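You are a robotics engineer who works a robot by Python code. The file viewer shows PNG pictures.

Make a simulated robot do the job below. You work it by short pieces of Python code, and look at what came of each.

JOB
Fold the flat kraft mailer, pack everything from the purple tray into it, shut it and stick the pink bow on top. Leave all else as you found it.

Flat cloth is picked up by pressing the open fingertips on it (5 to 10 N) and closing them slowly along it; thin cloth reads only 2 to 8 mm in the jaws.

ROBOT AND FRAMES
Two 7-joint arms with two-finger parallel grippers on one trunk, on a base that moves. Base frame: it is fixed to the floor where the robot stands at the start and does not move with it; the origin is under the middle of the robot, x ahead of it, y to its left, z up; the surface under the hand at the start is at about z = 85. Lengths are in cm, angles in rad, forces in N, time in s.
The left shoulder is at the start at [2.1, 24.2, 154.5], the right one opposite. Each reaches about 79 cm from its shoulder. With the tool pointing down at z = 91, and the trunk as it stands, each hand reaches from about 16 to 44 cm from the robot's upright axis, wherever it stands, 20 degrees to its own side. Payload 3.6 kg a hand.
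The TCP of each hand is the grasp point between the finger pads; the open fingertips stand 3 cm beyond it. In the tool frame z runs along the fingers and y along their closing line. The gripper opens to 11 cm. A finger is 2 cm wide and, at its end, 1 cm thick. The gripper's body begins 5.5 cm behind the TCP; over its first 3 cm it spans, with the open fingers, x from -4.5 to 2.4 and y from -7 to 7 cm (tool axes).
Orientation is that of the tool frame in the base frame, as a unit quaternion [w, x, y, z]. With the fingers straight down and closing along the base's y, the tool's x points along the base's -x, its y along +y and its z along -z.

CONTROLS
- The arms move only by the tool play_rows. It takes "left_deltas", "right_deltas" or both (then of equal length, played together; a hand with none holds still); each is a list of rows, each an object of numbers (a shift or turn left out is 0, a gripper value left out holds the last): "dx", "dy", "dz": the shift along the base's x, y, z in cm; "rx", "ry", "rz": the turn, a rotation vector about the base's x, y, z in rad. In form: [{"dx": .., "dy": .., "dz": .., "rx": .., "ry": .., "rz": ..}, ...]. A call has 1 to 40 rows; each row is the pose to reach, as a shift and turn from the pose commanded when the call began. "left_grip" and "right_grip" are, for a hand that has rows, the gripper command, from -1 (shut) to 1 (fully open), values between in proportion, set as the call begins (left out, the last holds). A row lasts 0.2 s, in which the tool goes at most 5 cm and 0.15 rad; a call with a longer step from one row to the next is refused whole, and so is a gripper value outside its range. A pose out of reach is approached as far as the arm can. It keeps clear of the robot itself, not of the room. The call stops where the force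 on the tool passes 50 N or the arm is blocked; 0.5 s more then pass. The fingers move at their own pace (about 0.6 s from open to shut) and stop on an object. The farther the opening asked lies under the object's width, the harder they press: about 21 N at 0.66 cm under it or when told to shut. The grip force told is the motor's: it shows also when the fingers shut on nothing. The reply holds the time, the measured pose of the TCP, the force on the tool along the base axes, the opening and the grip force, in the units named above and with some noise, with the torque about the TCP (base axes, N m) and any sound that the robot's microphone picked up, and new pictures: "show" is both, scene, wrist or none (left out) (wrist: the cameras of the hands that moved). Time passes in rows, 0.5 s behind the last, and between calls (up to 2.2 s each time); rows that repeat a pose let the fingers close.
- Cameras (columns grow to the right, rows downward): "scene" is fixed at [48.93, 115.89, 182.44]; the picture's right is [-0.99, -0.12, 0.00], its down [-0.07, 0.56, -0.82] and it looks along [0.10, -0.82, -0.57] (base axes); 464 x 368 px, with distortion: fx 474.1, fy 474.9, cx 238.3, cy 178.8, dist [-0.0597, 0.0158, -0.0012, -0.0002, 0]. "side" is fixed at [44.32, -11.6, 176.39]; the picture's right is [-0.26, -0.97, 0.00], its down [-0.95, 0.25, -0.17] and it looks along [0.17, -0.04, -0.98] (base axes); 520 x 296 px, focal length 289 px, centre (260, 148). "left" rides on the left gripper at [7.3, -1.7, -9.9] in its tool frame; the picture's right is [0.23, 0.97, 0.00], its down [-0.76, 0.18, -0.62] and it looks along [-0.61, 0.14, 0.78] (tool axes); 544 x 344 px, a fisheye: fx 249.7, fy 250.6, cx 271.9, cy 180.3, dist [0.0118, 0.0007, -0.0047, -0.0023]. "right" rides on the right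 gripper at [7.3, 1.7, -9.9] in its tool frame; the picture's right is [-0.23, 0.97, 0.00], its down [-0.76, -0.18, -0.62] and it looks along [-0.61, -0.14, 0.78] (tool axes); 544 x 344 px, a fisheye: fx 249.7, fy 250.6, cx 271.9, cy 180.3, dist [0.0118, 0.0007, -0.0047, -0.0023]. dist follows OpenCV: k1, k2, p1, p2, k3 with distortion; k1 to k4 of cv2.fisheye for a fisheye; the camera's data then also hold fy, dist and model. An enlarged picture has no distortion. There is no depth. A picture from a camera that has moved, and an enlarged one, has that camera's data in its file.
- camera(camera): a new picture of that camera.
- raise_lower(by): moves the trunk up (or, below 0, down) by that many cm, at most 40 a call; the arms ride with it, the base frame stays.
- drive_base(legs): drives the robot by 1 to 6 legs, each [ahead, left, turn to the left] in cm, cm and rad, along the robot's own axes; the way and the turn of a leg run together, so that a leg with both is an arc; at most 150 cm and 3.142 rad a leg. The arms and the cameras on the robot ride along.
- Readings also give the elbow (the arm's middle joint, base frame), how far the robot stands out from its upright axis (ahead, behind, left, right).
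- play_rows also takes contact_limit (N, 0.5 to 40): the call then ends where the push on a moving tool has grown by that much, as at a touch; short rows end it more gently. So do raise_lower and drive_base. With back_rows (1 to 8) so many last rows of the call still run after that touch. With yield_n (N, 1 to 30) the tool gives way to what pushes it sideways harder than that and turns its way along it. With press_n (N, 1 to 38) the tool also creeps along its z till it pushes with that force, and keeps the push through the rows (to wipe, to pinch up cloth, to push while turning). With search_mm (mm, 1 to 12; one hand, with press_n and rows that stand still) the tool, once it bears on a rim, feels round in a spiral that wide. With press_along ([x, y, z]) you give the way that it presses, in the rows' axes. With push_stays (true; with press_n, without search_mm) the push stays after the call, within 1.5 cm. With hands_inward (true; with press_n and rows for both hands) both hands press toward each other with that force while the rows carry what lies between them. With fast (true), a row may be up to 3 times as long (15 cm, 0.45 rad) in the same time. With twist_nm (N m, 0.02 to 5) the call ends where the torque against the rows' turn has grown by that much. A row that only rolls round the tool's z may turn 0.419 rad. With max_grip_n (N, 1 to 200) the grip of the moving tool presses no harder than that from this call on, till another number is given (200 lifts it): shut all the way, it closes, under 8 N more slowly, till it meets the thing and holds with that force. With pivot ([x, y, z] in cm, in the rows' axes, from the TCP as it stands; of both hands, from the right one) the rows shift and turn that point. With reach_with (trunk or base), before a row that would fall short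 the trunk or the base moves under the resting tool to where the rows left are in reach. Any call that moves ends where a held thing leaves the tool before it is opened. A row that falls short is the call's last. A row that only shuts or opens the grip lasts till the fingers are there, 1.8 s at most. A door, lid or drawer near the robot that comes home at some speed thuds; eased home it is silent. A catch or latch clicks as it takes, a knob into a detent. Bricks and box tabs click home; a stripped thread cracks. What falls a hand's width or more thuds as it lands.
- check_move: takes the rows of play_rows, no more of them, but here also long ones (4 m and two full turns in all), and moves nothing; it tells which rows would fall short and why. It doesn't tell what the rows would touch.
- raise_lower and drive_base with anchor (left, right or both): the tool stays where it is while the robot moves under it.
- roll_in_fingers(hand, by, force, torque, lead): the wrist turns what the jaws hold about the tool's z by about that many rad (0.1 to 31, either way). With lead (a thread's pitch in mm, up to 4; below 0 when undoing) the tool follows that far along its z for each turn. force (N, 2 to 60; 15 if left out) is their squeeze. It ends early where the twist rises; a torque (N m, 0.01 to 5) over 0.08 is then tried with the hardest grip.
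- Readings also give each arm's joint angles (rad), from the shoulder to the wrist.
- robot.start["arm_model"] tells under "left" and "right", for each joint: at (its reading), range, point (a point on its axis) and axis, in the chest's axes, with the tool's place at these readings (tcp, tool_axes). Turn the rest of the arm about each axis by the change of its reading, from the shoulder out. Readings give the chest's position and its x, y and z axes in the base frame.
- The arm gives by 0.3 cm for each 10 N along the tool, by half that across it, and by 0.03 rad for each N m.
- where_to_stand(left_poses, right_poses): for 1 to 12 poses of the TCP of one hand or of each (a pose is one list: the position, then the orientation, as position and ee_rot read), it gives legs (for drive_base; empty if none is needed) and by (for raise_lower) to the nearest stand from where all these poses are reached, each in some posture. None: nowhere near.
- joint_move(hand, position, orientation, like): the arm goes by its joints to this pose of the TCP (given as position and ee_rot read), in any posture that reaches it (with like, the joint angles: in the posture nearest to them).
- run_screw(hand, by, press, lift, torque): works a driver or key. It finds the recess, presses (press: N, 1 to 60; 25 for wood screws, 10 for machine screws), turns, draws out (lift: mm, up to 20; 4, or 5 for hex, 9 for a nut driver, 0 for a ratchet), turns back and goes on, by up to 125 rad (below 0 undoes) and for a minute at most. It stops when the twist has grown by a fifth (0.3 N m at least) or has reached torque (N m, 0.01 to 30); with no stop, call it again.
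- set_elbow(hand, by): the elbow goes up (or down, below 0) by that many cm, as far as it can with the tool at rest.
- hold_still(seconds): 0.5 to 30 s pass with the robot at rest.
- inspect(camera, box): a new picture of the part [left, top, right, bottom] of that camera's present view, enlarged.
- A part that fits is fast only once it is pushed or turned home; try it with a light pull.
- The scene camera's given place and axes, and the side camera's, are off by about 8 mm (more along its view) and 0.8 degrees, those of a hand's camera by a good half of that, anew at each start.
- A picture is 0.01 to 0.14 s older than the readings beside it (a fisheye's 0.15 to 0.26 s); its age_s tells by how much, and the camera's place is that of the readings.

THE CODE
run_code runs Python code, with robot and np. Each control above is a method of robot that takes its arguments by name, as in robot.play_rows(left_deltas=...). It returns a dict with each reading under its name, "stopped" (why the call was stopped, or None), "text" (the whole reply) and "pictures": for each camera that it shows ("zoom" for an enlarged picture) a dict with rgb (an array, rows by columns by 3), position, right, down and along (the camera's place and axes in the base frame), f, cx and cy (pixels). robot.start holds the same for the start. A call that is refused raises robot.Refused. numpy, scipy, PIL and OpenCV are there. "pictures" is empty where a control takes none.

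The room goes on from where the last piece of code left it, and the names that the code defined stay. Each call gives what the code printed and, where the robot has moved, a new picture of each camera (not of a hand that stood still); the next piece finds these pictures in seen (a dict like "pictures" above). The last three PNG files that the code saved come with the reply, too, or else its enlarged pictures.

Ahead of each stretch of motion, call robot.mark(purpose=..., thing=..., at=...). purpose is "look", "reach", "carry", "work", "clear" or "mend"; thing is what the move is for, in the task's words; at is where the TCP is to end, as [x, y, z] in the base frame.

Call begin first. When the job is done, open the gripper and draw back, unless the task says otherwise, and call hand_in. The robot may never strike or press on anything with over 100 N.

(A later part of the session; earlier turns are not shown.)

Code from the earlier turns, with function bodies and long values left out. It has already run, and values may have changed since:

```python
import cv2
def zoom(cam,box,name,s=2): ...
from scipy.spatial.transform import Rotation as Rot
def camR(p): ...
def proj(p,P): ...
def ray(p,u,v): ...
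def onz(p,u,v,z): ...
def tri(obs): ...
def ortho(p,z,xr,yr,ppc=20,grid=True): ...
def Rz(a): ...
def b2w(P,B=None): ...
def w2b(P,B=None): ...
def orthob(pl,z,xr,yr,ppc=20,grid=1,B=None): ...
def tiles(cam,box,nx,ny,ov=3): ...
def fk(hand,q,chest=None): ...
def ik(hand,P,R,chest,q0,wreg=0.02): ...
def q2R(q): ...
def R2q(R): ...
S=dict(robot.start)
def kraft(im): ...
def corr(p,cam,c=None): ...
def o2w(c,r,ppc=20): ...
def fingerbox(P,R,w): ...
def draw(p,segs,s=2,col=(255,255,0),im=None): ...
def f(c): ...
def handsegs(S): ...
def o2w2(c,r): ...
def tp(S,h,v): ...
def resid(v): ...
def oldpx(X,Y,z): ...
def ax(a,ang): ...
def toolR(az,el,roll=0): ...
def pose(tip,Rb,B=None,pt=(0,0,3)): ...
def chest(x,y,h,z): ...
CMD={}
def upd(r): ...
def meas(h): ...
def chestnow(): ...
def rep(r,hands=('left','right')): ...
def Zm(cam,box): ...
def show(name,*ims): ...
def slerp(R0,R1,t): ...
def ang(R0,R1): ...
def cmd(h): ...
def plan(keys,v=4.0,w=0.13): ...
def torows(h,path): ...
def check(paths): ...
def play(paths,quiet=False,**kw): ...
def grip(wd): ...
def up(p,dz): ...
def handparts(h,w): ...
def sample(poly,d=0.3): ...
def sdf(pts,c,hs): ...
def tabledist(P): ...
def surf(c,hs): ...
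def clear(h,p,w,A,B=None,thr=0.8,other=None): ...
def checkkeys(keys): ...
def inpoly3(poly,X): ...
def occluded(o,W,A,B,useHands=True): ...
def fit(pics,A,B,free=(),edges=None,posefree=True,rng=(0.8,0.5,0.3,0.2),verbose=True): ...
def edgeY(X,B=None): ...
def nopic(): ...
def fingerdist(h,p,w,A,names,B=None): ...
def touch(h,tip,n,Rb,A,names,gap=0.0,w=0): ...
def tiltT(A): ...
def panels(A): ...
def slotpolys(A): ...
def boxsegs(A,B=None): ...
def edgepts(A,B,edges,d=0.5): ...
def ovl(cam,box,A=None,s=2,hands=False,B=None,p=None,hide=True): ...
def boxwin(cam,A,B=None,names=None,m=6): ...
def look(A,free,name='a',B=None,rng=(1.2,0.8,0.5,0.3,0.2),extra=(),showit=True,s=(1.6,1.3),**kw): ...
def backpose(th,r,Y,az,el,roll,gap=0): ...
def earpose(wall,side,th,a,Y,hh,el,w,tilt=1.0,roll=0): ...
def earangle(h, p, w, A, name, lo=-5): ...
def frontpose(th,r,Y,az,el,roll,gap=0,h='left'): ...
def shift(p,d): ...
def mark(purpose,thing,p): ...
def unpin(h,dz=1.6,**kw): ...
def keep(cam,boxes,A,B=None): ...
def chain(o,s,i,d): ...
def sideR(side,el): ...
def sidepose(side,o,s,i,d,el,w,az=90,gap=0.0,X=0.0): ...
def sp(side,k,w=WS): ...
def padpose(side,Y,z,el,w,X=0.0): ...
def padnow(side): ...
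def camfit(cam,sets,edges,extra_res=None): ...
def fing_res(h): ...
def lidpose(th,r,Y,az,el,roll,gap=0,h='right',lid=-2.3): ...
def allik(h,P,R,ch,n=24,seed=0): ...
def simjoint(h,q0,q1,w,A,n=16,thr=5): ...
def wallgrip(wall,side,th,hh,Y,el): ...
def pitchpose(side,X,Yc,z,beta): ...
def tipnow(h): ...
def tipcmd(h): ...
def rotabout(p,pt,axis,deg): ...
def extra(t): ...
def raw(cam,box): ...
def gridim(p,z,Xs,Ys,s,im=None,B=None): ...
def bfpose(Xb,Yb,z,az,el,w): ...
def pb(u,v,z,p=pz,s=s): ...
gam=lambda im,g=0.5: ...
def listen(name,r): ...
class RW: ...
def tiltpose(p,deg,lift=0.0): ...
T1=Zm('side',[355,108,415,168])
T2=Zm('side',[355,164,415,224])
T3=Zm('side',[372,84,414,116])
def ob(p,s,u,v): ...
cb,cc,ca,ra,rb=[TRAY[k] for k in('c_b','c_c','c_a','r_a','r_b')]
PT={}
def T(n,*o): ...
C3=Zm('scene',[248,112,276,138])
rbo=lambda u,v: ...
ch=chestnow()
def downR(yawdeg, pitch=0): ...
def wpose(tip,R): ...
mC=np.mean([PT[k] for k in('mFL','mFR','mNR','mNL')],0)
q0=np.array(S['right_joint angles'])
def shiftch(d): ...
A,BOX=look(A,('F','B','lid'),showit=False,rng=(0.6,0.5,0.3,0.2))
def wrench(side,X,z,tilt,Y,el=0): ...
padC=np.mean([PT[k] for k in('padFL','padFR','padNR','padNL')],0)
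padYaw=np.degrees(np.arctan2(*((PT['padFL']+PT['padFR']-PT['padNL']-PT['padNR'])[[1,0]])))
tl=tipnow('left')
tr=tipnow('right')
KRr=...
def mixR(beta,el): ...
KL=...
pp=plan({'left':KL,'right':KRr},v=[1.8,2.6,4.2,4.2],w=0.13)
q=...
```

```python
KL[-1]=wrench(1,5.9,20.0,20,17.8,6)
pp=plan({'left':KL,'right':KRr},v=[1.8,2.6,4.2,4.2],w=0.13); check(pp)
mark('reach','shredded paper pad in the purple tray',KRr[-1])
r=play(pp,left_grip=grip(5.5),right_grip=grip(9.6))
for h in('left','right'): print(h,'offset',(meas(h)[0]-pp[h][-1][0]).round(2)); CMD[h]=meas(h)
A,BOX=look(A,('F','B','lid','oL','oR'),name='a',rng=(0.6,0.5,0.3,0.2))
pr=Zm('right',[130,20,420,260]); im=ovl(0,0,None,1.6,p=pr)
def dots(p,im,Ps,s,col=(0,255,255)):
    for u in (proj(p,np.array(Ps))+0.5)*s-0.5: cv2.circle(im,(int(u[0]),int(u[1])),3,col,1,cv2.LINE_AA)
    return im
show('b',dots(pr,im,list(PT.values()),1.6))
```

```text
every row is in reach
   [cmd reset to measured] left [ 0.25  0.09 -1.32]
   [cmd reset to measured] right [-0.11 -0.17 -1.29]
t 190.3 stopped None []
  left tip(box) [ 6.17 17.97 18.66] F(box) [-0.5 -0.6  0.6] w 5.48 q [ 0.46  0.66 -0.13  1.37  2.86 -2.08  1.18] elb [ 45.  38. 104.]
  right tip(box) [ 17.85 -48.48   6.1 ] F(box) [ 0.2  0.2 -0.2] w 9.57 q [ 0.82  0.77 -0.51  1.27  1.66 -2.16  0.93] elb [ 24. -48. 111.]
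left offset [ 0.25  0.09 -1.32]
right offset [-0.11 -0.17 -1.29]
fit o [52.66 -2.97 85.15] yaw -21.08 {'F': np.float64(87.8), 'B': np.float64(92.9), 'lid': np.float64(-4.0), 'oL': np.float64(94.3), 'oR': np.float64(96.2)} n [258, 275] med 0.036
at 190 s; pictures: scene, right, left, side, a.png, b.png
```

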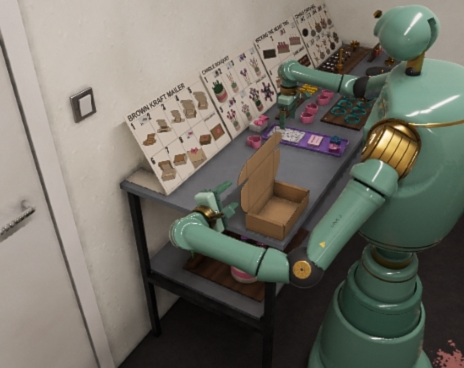

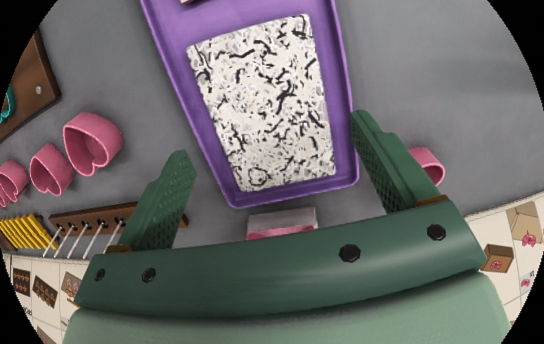

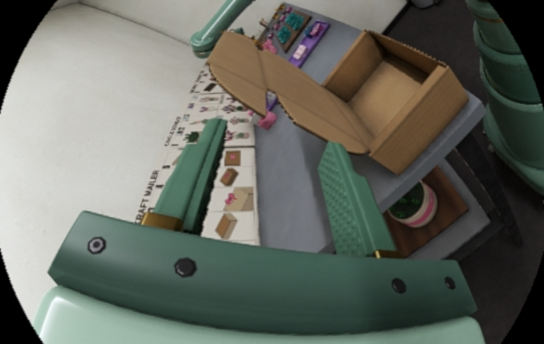

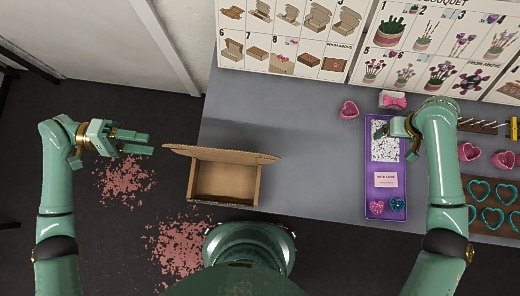

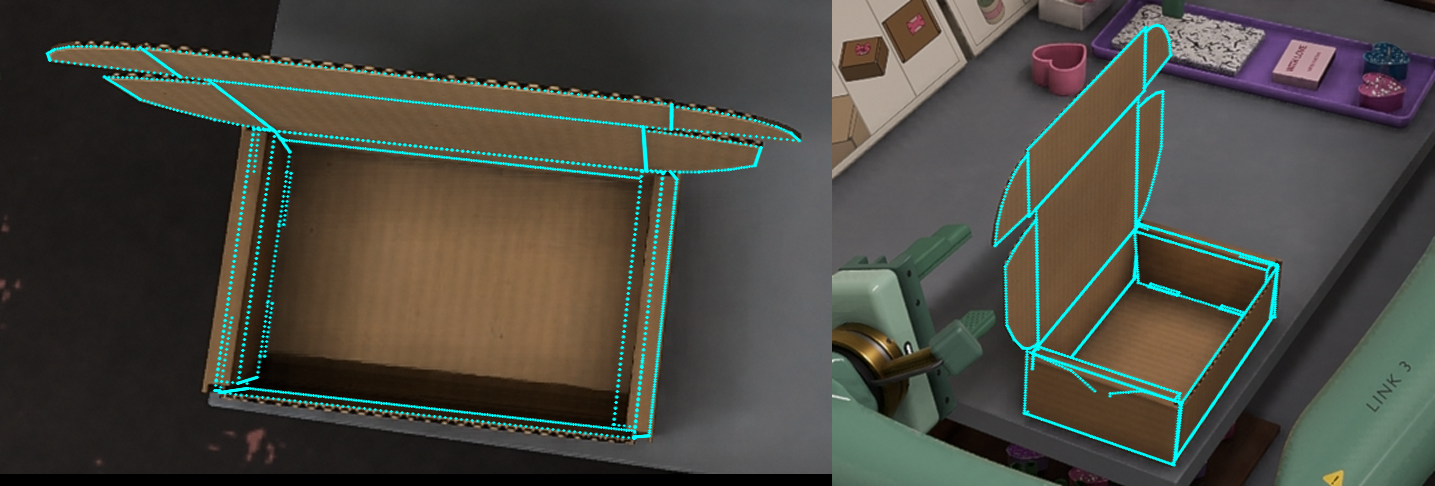

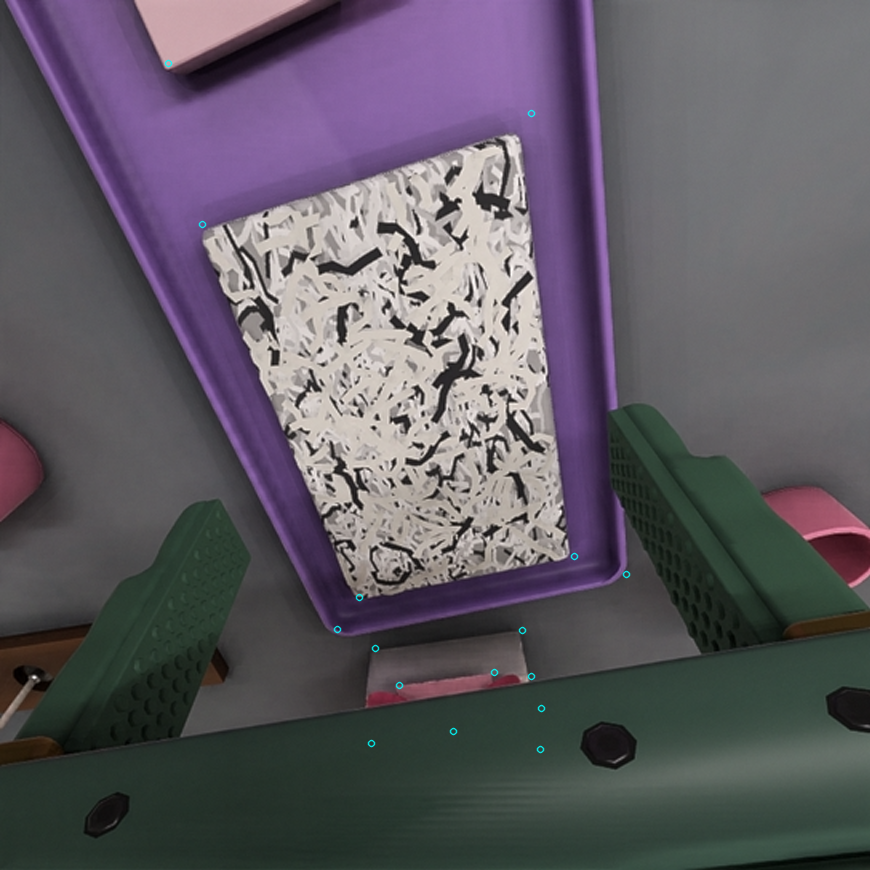

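```python
A.update(oL=90,oR=90)
T('padFL',ob(T1,1.6,311,88),ob(pr,1.6,570,557),ob(cc,1.1,44,212))
T('padFR',ob(T1,1.6,528,102),ob(pr,1.6,358,599),ob(cc,1.1,116,135))
T('padNR',ob(T1,1.6,530,433),ob(pr,1.6,201,233),ob(cc,1.1,369,191))
T('padNL',ob(T1,1.6,309,418),ob(pr,1.6,521,133),ob(cc,1.1,308,271))
P,R=meas('right'); tool=lambda X:((np.array(X)-P)@R).round(2)
for h in (1.2,1.4):
    print('h',h)
    for n,(u,v) in dict(FL=(570,557),FR=(358,599),NR=(201,233),NL=(521,133),rimLo=(607,250),rimLi=(595,250),rimRo=(186,350),rimRi=(198,350)).items():
        print('  ',n,tool(onz(*ob(pr,1.6,u,v),85.15+h)))
for k in('padFL','padFR','padNR','padNL'): print(k,tool(PT[k]))
show('b',ovl('right',[170,90,260,180],None,1.5,hands=True),ovl('right',[300,60,400,160],None,1.5,hands=True))
show('c',gam(ovl('left',[360,50,420,110],None,1.5),0.6),gam(ovl('scene',[268,185,308,215],None,1.7),0.6))
```

```text
padFL     [ 59.92 -52.66  86.34] h 1.19 [0.13 0.09 0.11]
padFR     [ 57.06 -60.8   86.39] h 1.24 [0.14 0.07 0.2 ]
padNR     [ 44.49 -56.42  86.35] h 1.20 [0.07 0.11 0.08]
padNL     [ 47.29 -48.27  86.41] h 1.26 [0.15 0.19 0.15]
h 1.2
   FL [-6.93  4.36  7.8 ]
   FR [-7.05 -4.24  7.8 ]
   NR [ 6.27 -4.33  7.99]
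   NL [6.32 4.27 7.99]
   rimLo [3.27 6.2  7.94]
   rimLi [3.35 5.88 7.95]
   rimRo [ 3.61 -6.22  7.95]
   rimRi [ 3.52 -5.86  7.95]
h 1.4
   FL [-6.77  4.34  7.6 ]
   FR [-6.88 -4.16  7.61]
   NR [ 6.28 -4.25  7.79]
   NL [6.32 4.25 7.79]
   rimLo [3.31 6.15 7.75]
   rimLi [3.39 5.84 7.75]
   rimRo [ 3.65 -6.12  7.75]
   rimRi [ 3.56 -5.77  7.75]
padFL [-6.88  4.43  7.81]
padFR [-6.92 -4.2   7.77]
padNR [ 6.38 -4.31  7.99]
padNL [6.5  4.31 7.93]
at 190 s; pictures: b.png, c.png
```

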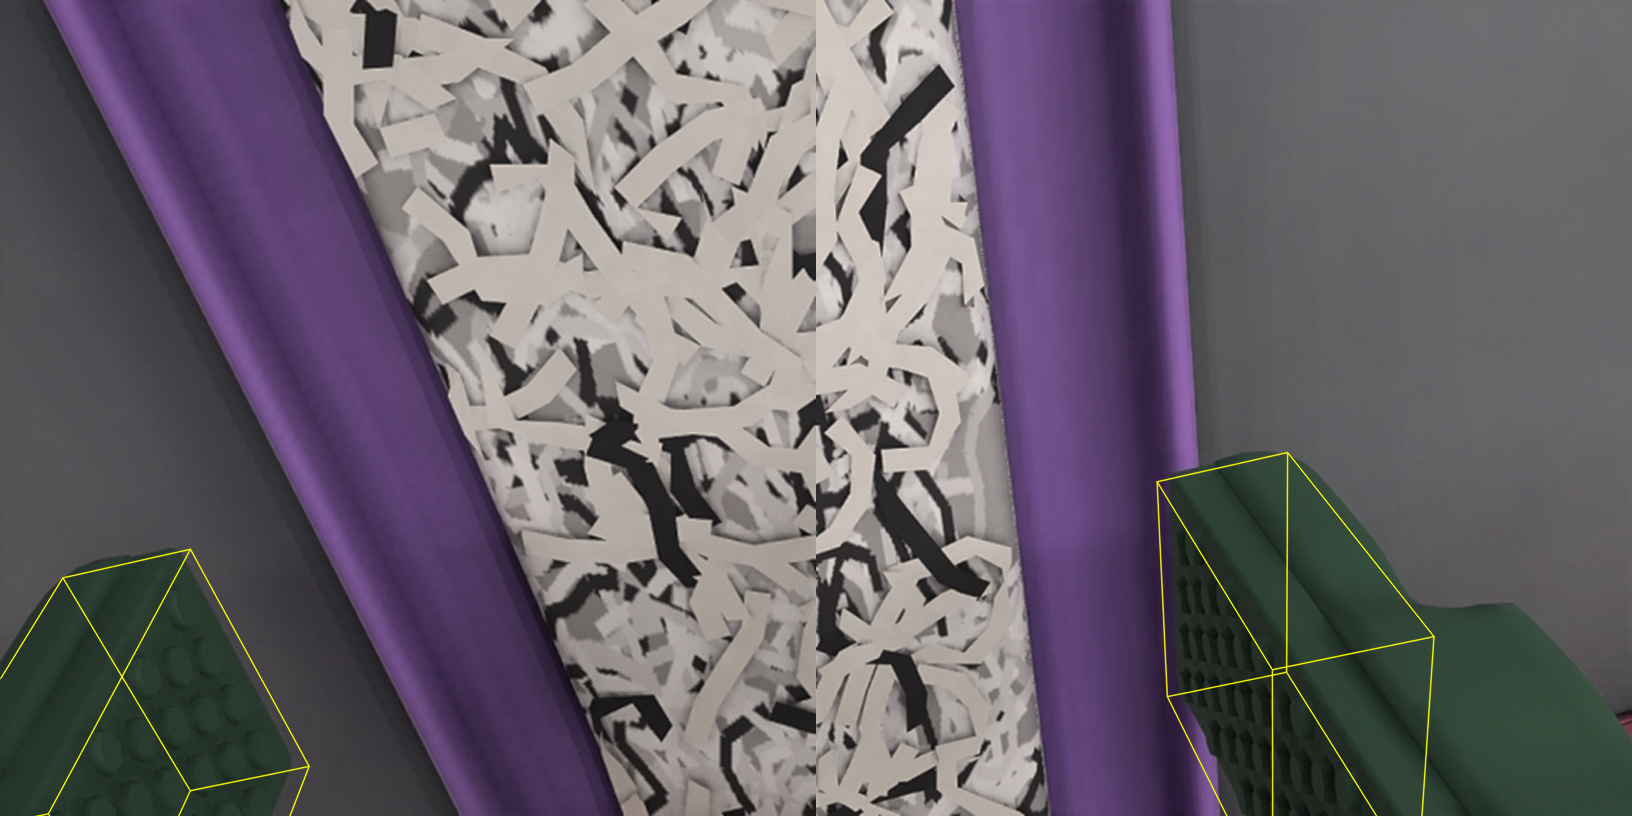

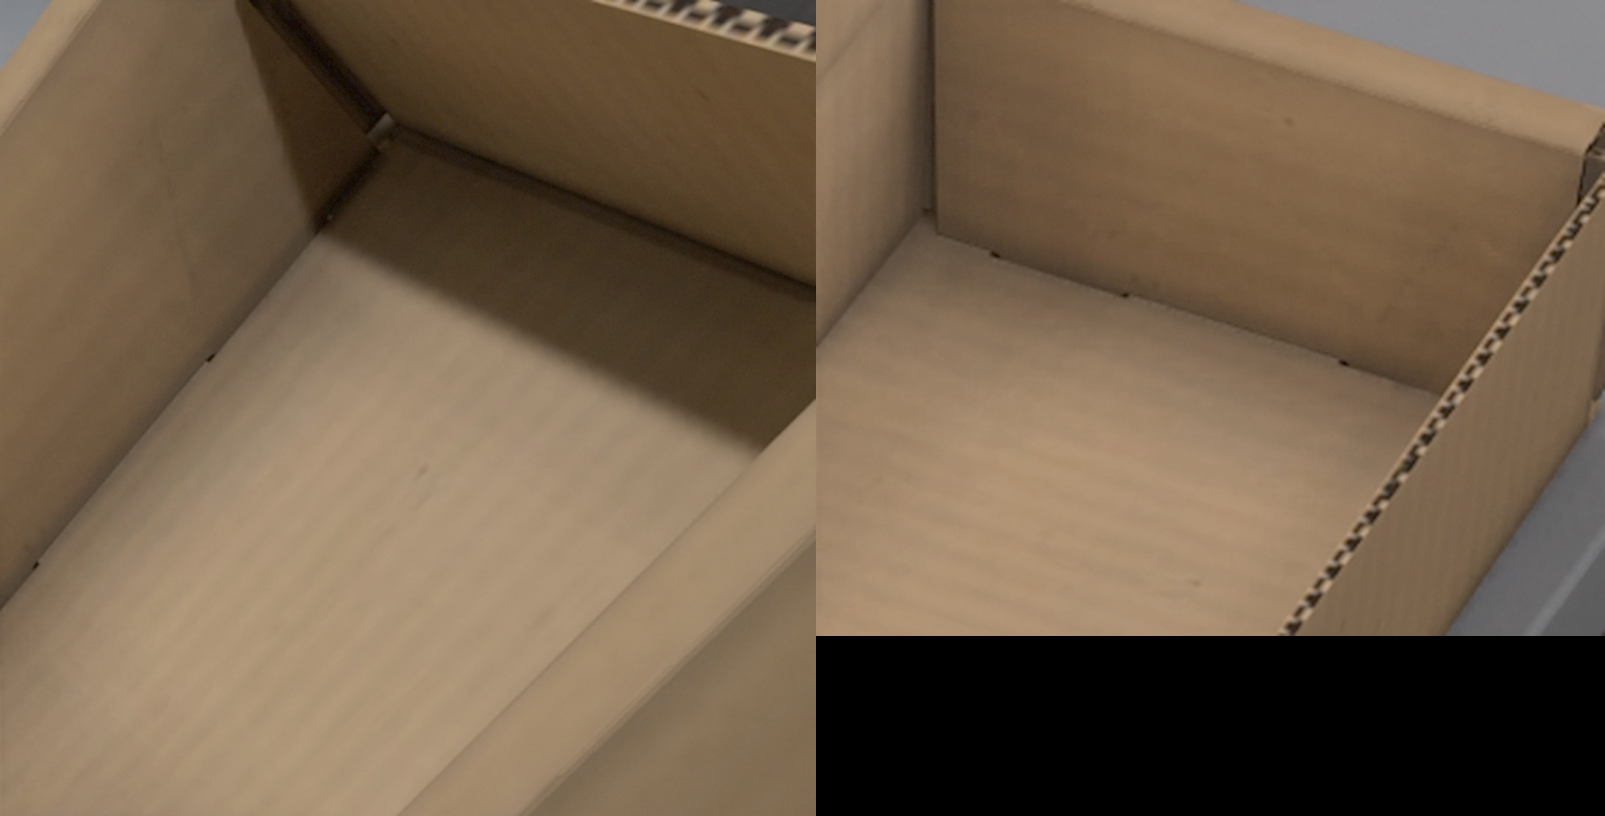

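```python
padC=np.mean([PT[k] for k in('padFL','padFR','padNR','padNL')],0)
padYaw=np.degrees(np.arctan2(*((PT['padFL']+PT['padFR']-PT['padNL']-PT['padNR'])[[1,0]])))
P,R=meas('right'); tgt=P+R@np.array([-0.27,0.02,7.9]); print(padC,tgt,padYaw)
Rp=downR(padYaw); g=lambda h:wpose([tgt[0],tgt[1],85.15+h],Rp)
mark('reach','shredded paper pad in the purple tray',g(0.5))
r=play(plan({'right':[g(2.0)]},v=2.2),right_grip=grip(9.25),quiet=True)
r=play(plan({'right':[g(0.5)]},v=0.5),contact_limit=4)
print(meas('right')[0]-g(0.5)[0])
if not r['stopped']:
    r=play({'right':[g(0.5)]*2},right_grip=-1,max_grip_n=9); print(S['right_finger_force'])
```

```text
[ 52.189 -54.538  86.372] [ 52.215 -54.588  86.347] -19.178911743115748
t 192.4 stopped None []
  right tip(box) [ 18.22 -48.16   0.52] F(box) [-0.1 -0.  -0.9] w 9.23 q [ 0.75  0.71 -0.51  1.17  1.48 -1.95  0.76] elb [ 24. -46. 108.]
[0.115 0.138 0.02 ]
t 193.7 stopped None []
  right tip(box) [ 18.22 -48.08   0.6 ] F(box) [-0.8 -0.4  1. ] w 8.75 q [ 0.76  0.71 -0.51  1.16  1.48 -1.96  0.76] elb [ 25. -46. 109.]
8.0
at 194 s; pictures: scene, right, side
```

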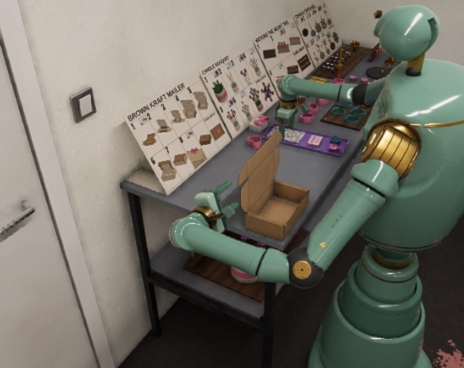

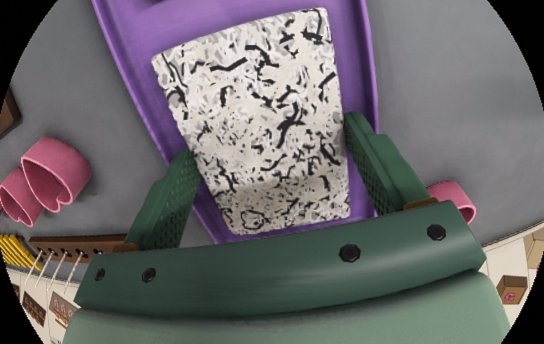

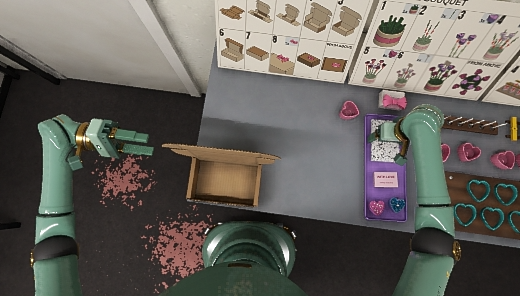

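```python
bY=np.degrees(BOX['yaw'])
def bp(tip,yawoff,pitch=0): return wpose(b2w(tip),downR(np.degrees(BOX['yaw'])+yawoff,pitch))
ks=[up(cmd('right'),3.5),bp((9,-37,8.3),35),bp((-1.8,-21,8.6),80),bp((-1.6,-5,8.2),90),bp((-0.45,0,7.2),90)]
pp=plan({'right':ks},v=[1.9,4.2,4.2,4.2,2.8],w=0.14); print(len(pp['right'])); r=check(pp)
for i,p in enumerate(pp['right']):
    c=clear('right',p,8.75,A,thr=1.0,other=('left',meas('left'),5.5))
    if c: print(i,c)
if 'every row' in r['text']:
    mark('carry','shredded paper pad',bp((-0.25,0,0.65),90))
    r=play(pp)
    A,BOX=look(A,('F','B','lid'),name='a',rng=(0.5,0.3,0.2))
```

```text
19
every row is in reach
17 brk/lid 0.86 fin/lid 0.96
18 brk/lid 0.27 fin/lid 0.37 body/lid 0.67 body/flap 0.73 tip/lid 0.83
t 198.2 stopped None []
  right tip(box) [-0.56  0.19  7.23] F(box) [-0.5 -0.4 -1.1] w 8.75 q [ 0.96 -0.   -1.23  1.66  1.78 -2.41  0.84] elb [ 38. -27. 107.]
fit o [52.62 -2.93 85.15] yaw -21.08 {'F': np.float64(88.2), 'B': np.float64(92.6), 'lid': np.float64(-3.8)} n [174, 173] med 0.039
at 198 s; pictures: scene, right, side, a.png
```

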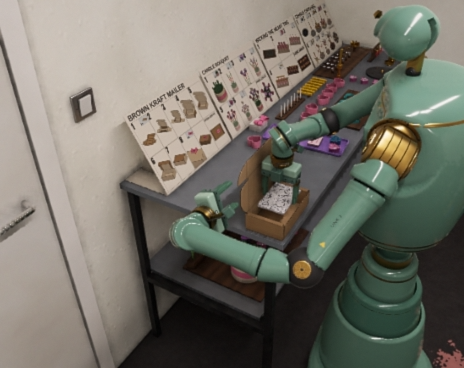

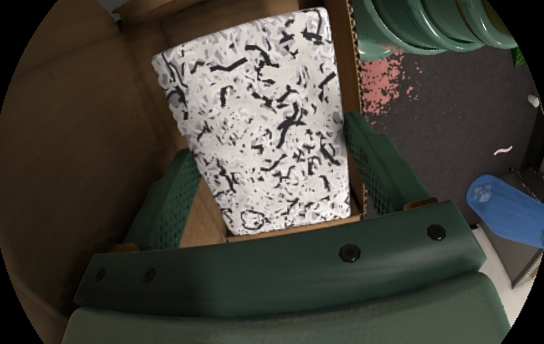

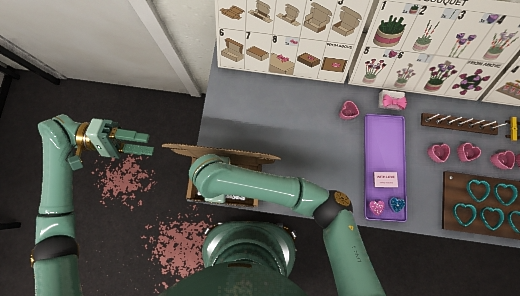

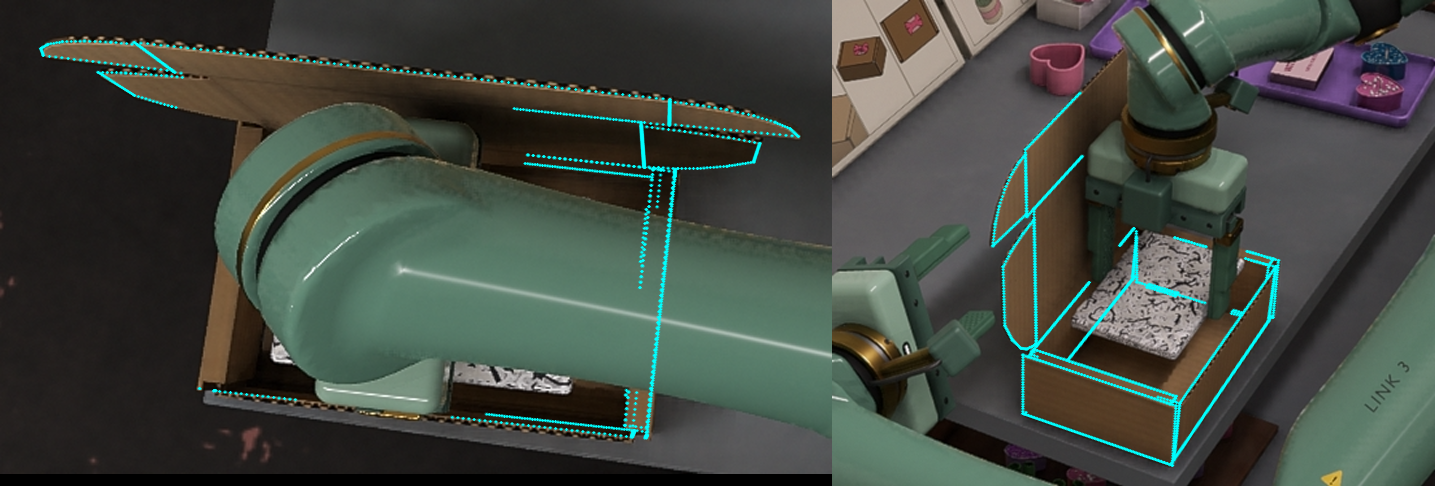

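```python
pr=Zm('right',[310,20,410,160]); im=ovl(0,0,A,1.5,p=pr,hands=True); show('a',im,gam(ovl(0,0,None,1.5,p=pr),0.7))
P,R=meas('right'); print(np.degrees(Rot.from_matrix(R@bp((0,0,0),90)[1].T).as_rotvec()@Rz(BOX['yaw'])).round(2),tipnow('right'))
```

```text
[ 0.22 -0.29 -0.11] [-0.517  0.158  7.23 ]
at 198 s; pictures: a.png
```

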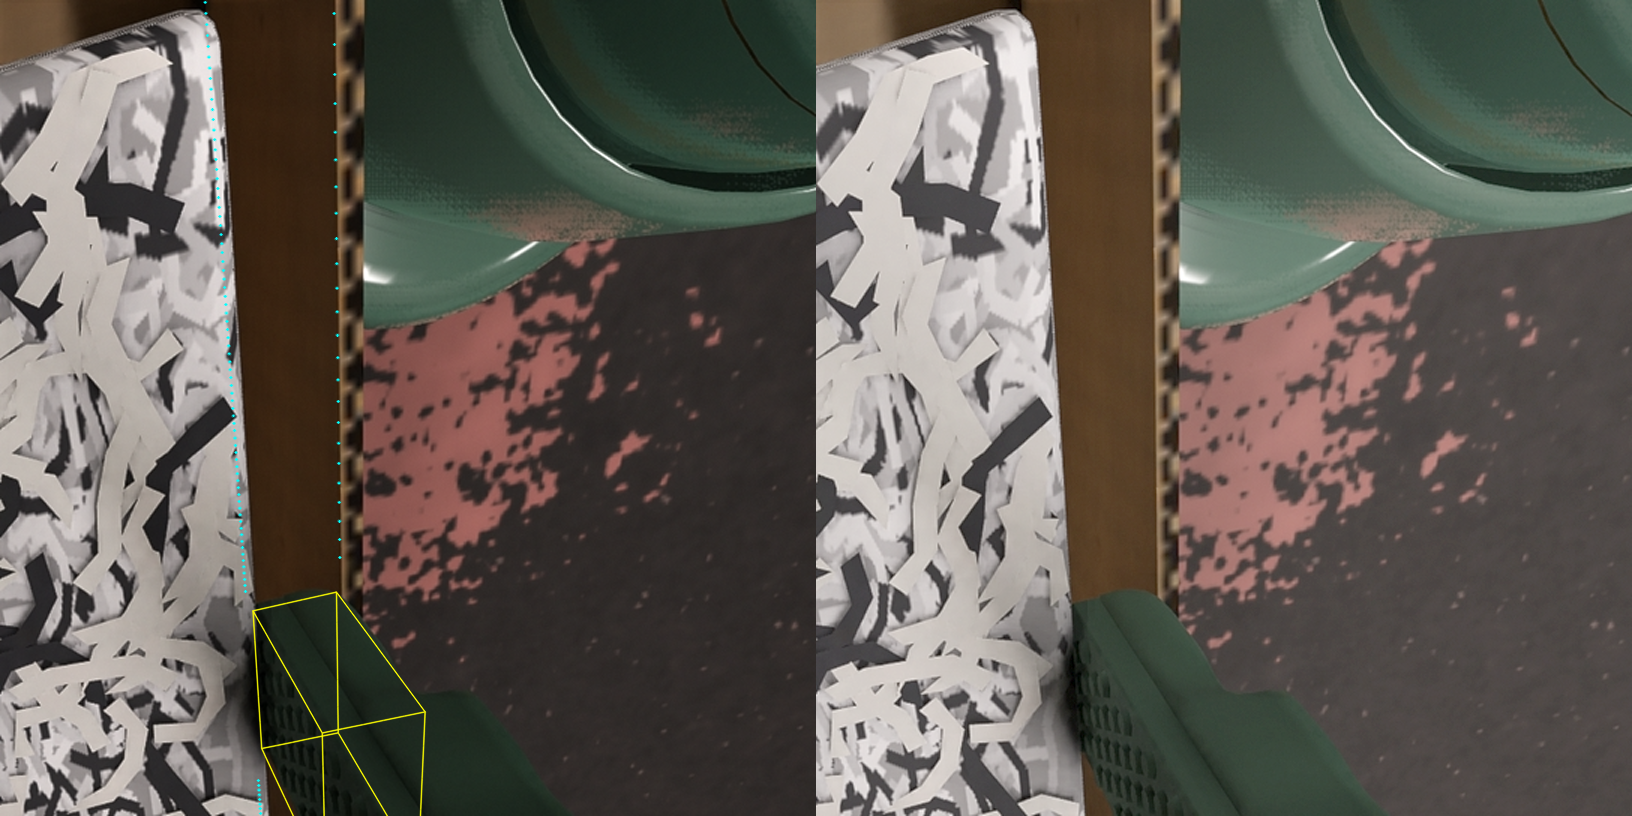

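```python
ks=[bp((-0.1,-0.2,5.6),90),bp((-0.08,-0.25,0.66),90)]
r=play(plan({'right':ks},v=[0.9,1.0]),contact_limit=4.5); print(extra(r['text']))
if tipnow('right')[2]<1.1:
    mark('clear','shredded paper pad',bp((-0.2,-0.25,7),90))
    r=play({'right':[cmd('right')]},right_grip=grip(9.15),max_grip_n=200)
A,BOX=look(A,('F','B','lid'),name='a',rng=(0.5,0.3,0.2))
```

```text
t 201.3 stopped None []
  right tip(box) [-0.2  -0.02  0.63] F(box) [ 0.3 -0.2  0.1] w 8.75 q [ 0.8  -0.02 -1.2   1.55  1.48 -2.26  0.59] elb [ 35. -26. 104.]
[]
t 202.1 stopped None []
  right tip(box) [-0.18 -0.01  0.68] F(box) [ 0.6 -0.1  0.2] w 9.15 q [ 0.8  -0.02 -1.2   1.55  1.48 -2.26  0.59] elb [ 35. -26. 104.]
fit o [52.59 -2.87 85.15] yaw -21.38 {'F': np.float64(86.5), 'B': np.float64(93.4), 'lid': np.float64(-5.8)} n [99, 102] med 0.042
at 202 s; pictures: scene, right, side, a.png
```

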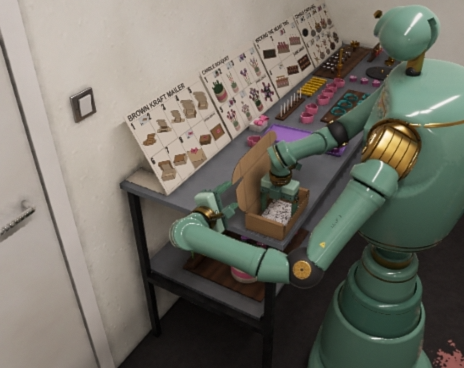

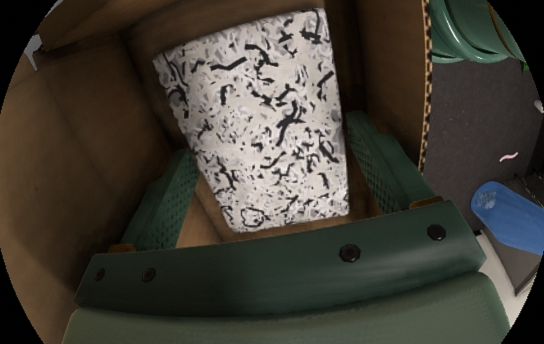

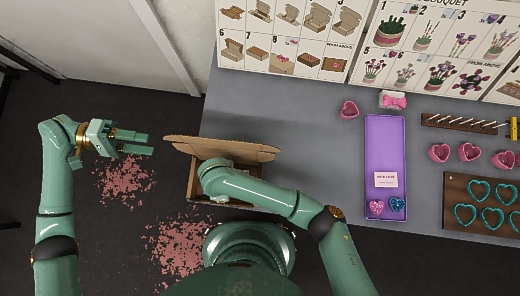

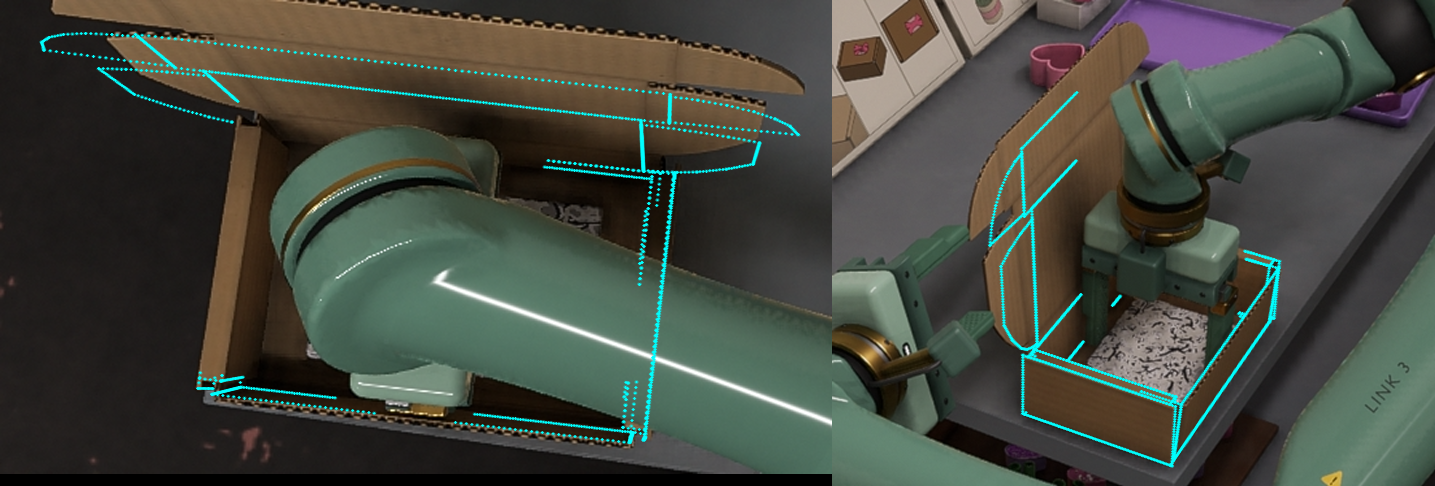

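```python
BOX={'o':np.array([52.62,-2.93,85.15]),'yaw':np.radians(-21.1)}; A.update(F=87.5,B=92.6,lid=-3.8)
mC=np.mean([PT[k] for k in('mFL','mFR','mNR','mNL')],0); d=PT['mFL']+PT['mNL']-PT['mFR']-PT['mNR']; mYaw=np.degrees(np.arctan2(d[1],d[0]))-90
mC=mC+[0,-0.12,0]; print(mC,mYaw)
gm=lambda h:wpose([mC[0],mC[1],85.15+h],downR(mYaw))
ks=[bp((-0.1,-0.25,3.5),90),bp((-0.35,-0.25,7.3),90),bp((-1.8,-6,8.4),88),bp((-1.8,-20,8.6),72),bp((3.2,-39,7.5),18),gm(3.6)]
pp=plan({'right':ks},v=[1.5,2.0,3.5,4.4,4.4,3.5],w=0.14); print(len(pp['right'])); r=check(pp)
for i,p in enumerate(pp['right']):
    c=clear('right',p,9.15,A,thr=1.0)
    if c and i>3: print(i,c)
if 'every row' in r['text']:
    mark('reach','matchbox in the purple tray',gm(0.65))
    r=play(pp)
    A,BOX=look(A,('F','B','lid'),name='a',rng=(1.0,0.7,0.5,0.3,0.2))
    pr=Zm('right',[130,0,420,260]); im=ovl(0,0,None,1.6,p=pr); show('b',dots(pr,im,list(PT.values()),1.6))
```

```text
[ 40.614 -50.611  86.629] -15.347041634595584
21
every row is in reach
4 brk/lid 0.73 fin/lid 0.82
t 206.7 stopped None []
  right tip(box) [  5.89 -48.67   3.57] F(box) [ 0.2 -0.8 -0.7] w 9.15 q [ 0.5   1.22 -0.68  1.81  1.72 -1.72  0.95] elb [ 13. -52. 116.]
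fit o [52.62 -2.89 85.15] yaw -21.29 {'F': np.float64(86.2), 'B': np.float64(84.9), 'lid': np.float64(4.1)} n [213, 171] med 0.052
at 207 s; pictures: scene, right, side, a.png, b.png
```

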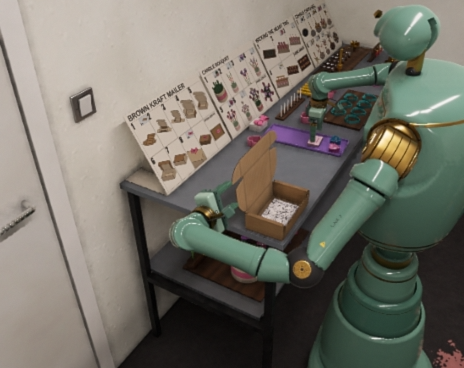

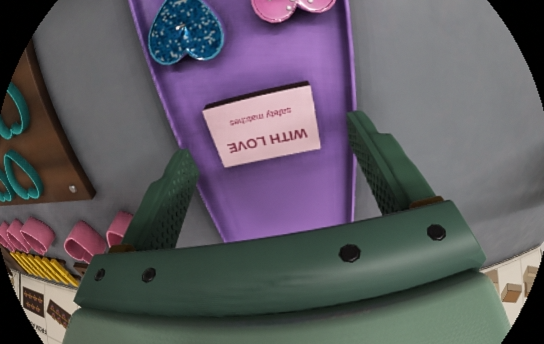

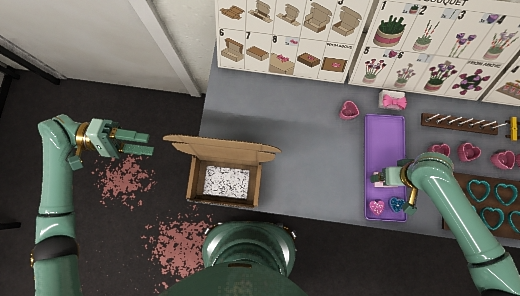

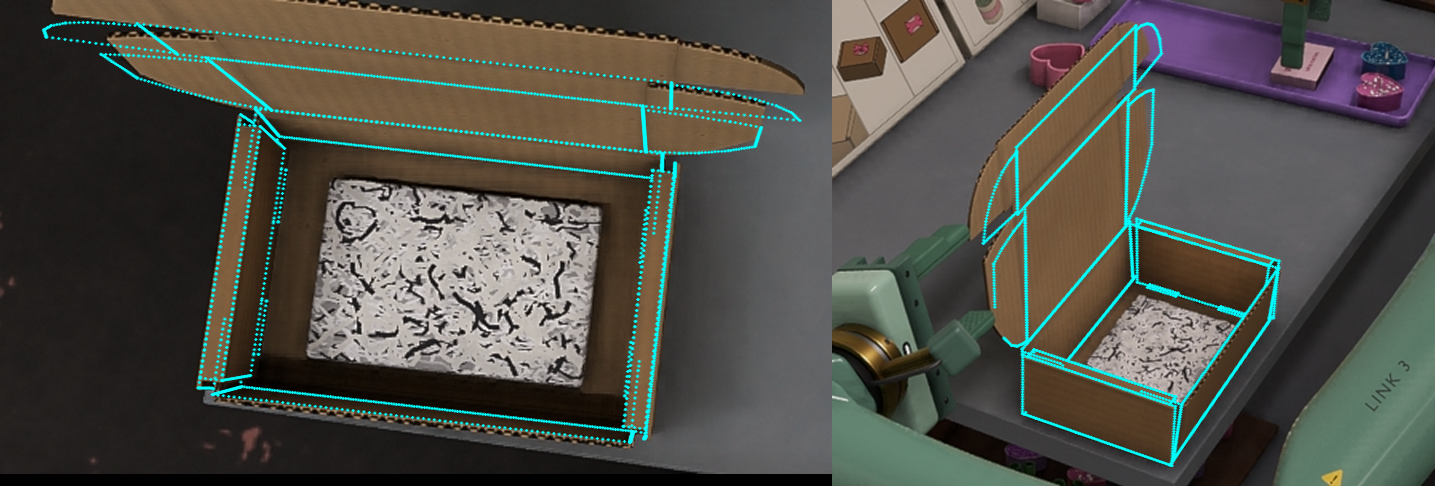

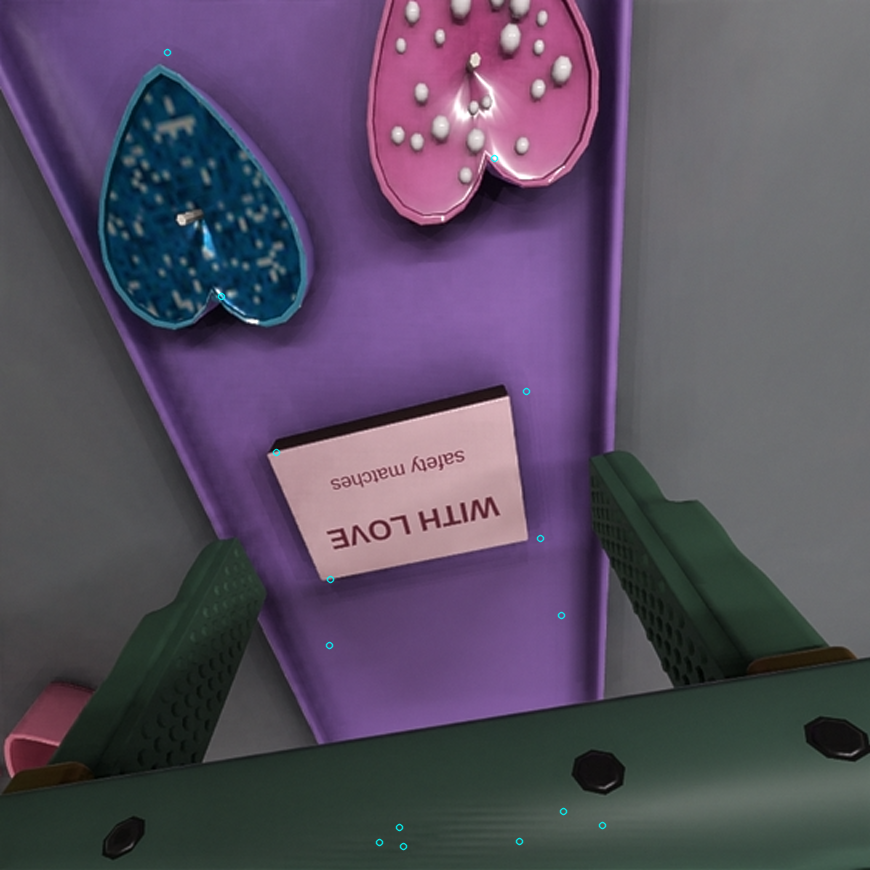

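```python
A,BOX=look(dict(A,B=85,lid=-3.5,F=86.5),('F','B','lid'),name='a',rng=(0.6,0.5,0.3,0.2))
cs=np.array([onz(*ob(pr,1.6,u,v),85.15+1.35) for u,v in((267,454),(510,396),(528,540),(322,580))]); print(cs.round(2),np.linalg.norm(cs-np.roll(cs,1,0),axis=1).round(2))
mC=cs.mean(0); d=cs[1]+cs[2]-cs[0]-cs[3]; mYaw=np.degrees(np.arctan2(d[1],d[0]))-90; print(mC,mYaw)
PC=Zm('right',[135,0,345,80]); PRm=pr
mark('reach','matchbox in the purple tray',gm(0.6))
r=play(plan({'right':[gm(2.0),gm(0.6)]},v=[1.6,0.8]),right_grip=grip(8.2))
if not r['stopped']:
    r=play({'right':[gm(0.6)]*3},right_grip=-1,max_grip_n=10); print(S['right_finger_force'])
show('b',ovl(0,0,None,2,p=PC)[300:900])
```

```text
fit o [52.64 -2.95 85.15] yaw -21.14 {'F': np.float64(86.0), 'B': np.float64(87.3), 'lid': np.float64(-3.6)} n [268, 258] med 0.033
[[ 37.42 -53.59  86.5 ]
 [ 39.29 -46.88  86.5 ]
 [ 43.7  -48.13  86.5 ]
 [ 41.8  -54.82  86.5 ]] [4.55 6.97 4.58 6.95]
[ 40.552 -50.855  86.5  ] -15.71396981103264
t 207.9 stopped None []
  right tip(box) [  5.97 -48.79   0.4 ] F(box) [-0.2 -0.5  0.5] w 8.13 q [ 0.46  1.18 -0.69  1.75  1.64 -1.65  0.9 ] elb [ 12. -52. 114.]
t 209.3 stopped None []
  right tip(box) [  5.88 -48.93   0.56] F(box) [0.3 0.4 0.3] w 6.95 q [ 0.47  1.17 -0.69  1.74  1.65 -1.65  0.9 ] elb [ 12. -52. 114.]
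9.9
at 209 s; pictures: scene, right, side, a.png, b.png
```

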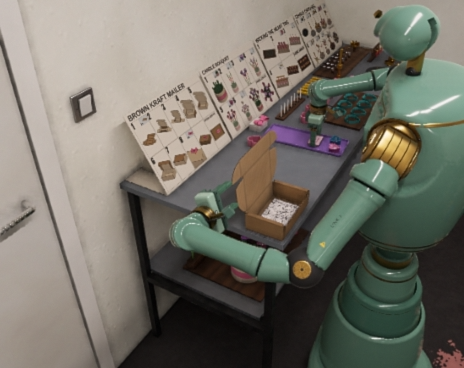

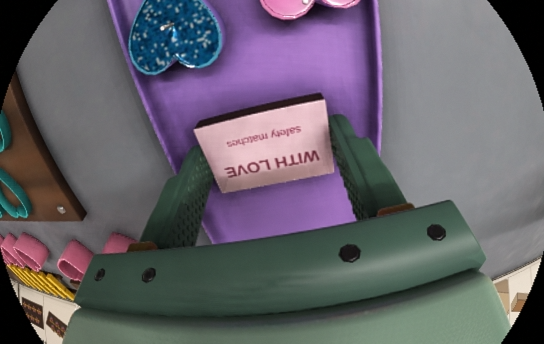

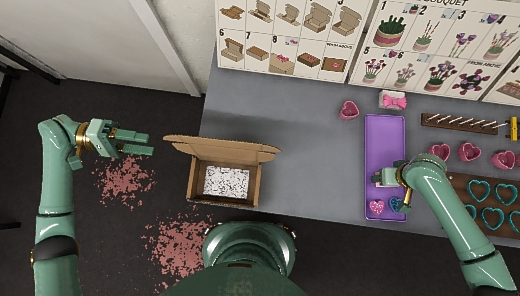

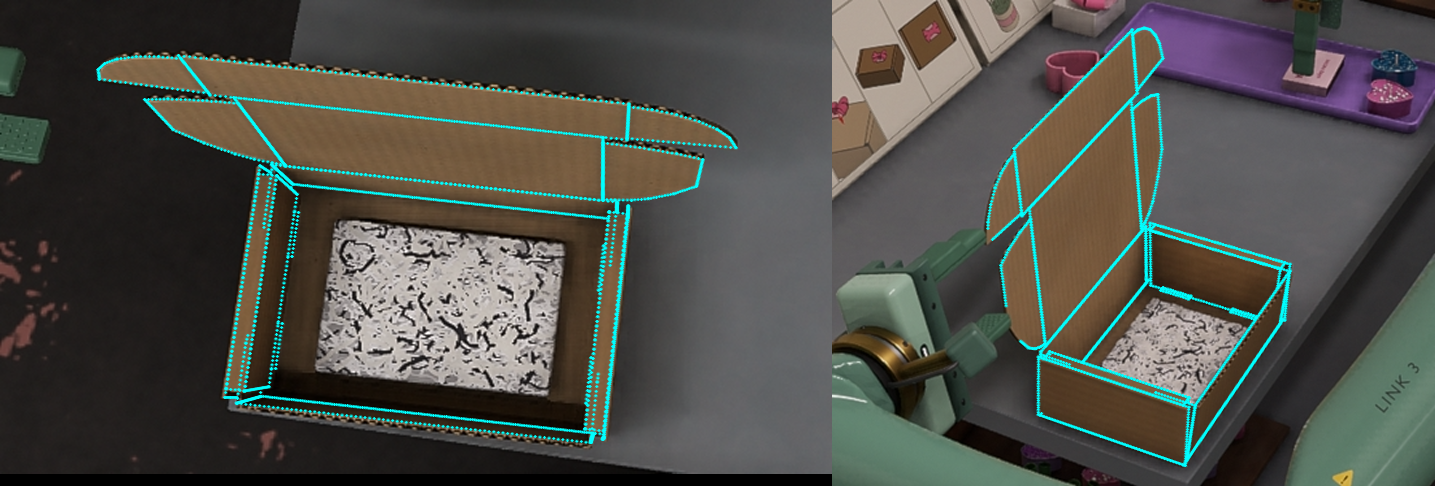

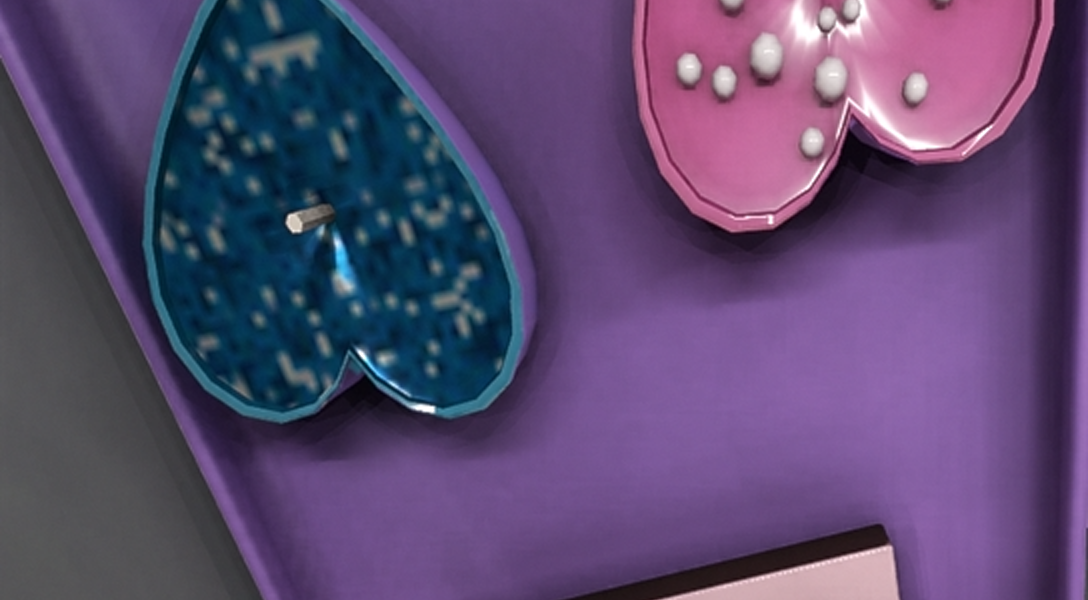

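```python
pk=[(364,407),(345,396),(318,370),(302,345),(296,322),(303,302),(322,292),(342,294),(355,305),(368,292),(388,292),(406,305),(413,325),(410,350),(397,375),(380,396)]
bl=[(508,386),(490,372),(472,348),(461,318),(460,290),(470,270),(490,264),(508,270),(519,283),(535,278),(555,281),(570,295),(576,315),(568,342),(550,362),(528,378)]
T('bTip2',ob(T2,1.6,508,386),ob(PRm,1.6,160,66),ob(ra,1.4,272,328)); T('bNotch2',ob(T2,1.6,519,283),ob(PRm,1.6,215,294),ob(ra,1.4,328,477)); T('pNotch2',ob(T2,1.6,355,305),ob(PRm,1.6,487,156),ob(ra,1.4,506,382))
HC=2.15
OUT={n:np.array([onz(*ob(T2,1.6,u,v),85.15+HC) for u,v in o]) for n,o in(('pink',pk),('blue',bl))}
blh=[(160,66),(128,100),(104,170),(99,230),(110,285),(140,320),(178,330),(215,298),(245,323),(280,325),(303,305),(308,260),(295,210),(260,155),(215,103)]
OH=np.array([onz(*ob(PRm,1.6,u,v),85.15+HC) for u,v in blh])
sc=45; im=np.full((620,760,3),255,np.uint8); cpt=np.array([33.,-48.3])
def pl(P): 
    q=(np.atleast_2d(P)[:,:2]-cpt)@Rz(np.radians(-19.2))[:2,:2]; return np.c_[380-q[:,1]*sc,260-q[:,0]*sc].astype(np.int32)
for n,col in(('pink',(255,0,150)),('blue',(0,90,200))): cv2.polylines(im,[pl(OUT[n])],True,col,2)
cv2.polylines(im,[pl(OH)],True,(0,160,0),1)
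rim=[onz(*ob(T2,1.6,u,v),85.15+1.25) for u,v in((270,100),(268,400),(290,418),(560,443),(578,430),(572,100))]; cv2.polylines(im,[pl(np.array(rim))],False,(120,60,160),2)
for i in range(-8,9): cv2.line(im,(380+i*sc,0),(380+i*sc,8),(0,0,0)); cv2.line(im,(0,260+i*sc),(8,260+i*sc),(0,0,0))
show('a',im)
for n in OUT:
    O=OUT[n][:,:2]; c=(O[0]+2*O[8])/3; axd=O[8]-O[0]; print(n,'axis',np.degrees(np.arctan2(axd[1],axd[0])).round(1),'mid',((O.max(0)+O.min(0))/2).round(2))
    print('   ',[(a,round(float(np.ptp(O@[np.cos(np.radians(a)),np.sin(np.radians(a))])),2)) for a in range(-110,70,10)])
```

```text
bTip2     [ 30.37 -50.29  86.66] h 1.51 [0.04 0.05 0.02]
bNotch2   [ 33.75 -52.25  86.17] h 1.02 [0.13 0.07 0.08]
pNotch2   [ 34.7  -45.46  86.97] h 1.82 [0.11 0.15 0.05]
pink axis -13.8 mid [ 33.39 -45.1 ]
    [(-110, 4.43), (-100, 4.41), (-90, 4.31), (-80, 4.3), (-70, 4.26), (-60, 4.19), (-50, 4.26), (-40, 4.38), (-30, 4.44), (-20, 4.36), (-10, 4.36), (0, 4.46), (10, 4.41), (20, 4.39), (30, 4.36), (40, 4.32), (50, 4.32), (60, 4.37)]
blue axis -25.8 mid [ 32.73 -51.26]
    [(-110, 4.4), (-100, 4.37), (-90, 4.29), (-80, 4.36), (-70, 4.33), (-60, 4.34), (-50, 4.41), (-40, 4.43), (-30, 4.32), (-20, 4.5), (-10, 4.55), (0, 4.47), (10, 4.44), (20, 4.39), (30, 4.38), (40, 4.41), (50, 4.39), (60, 4.43)]
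at 209 s; pictures: a.png
```

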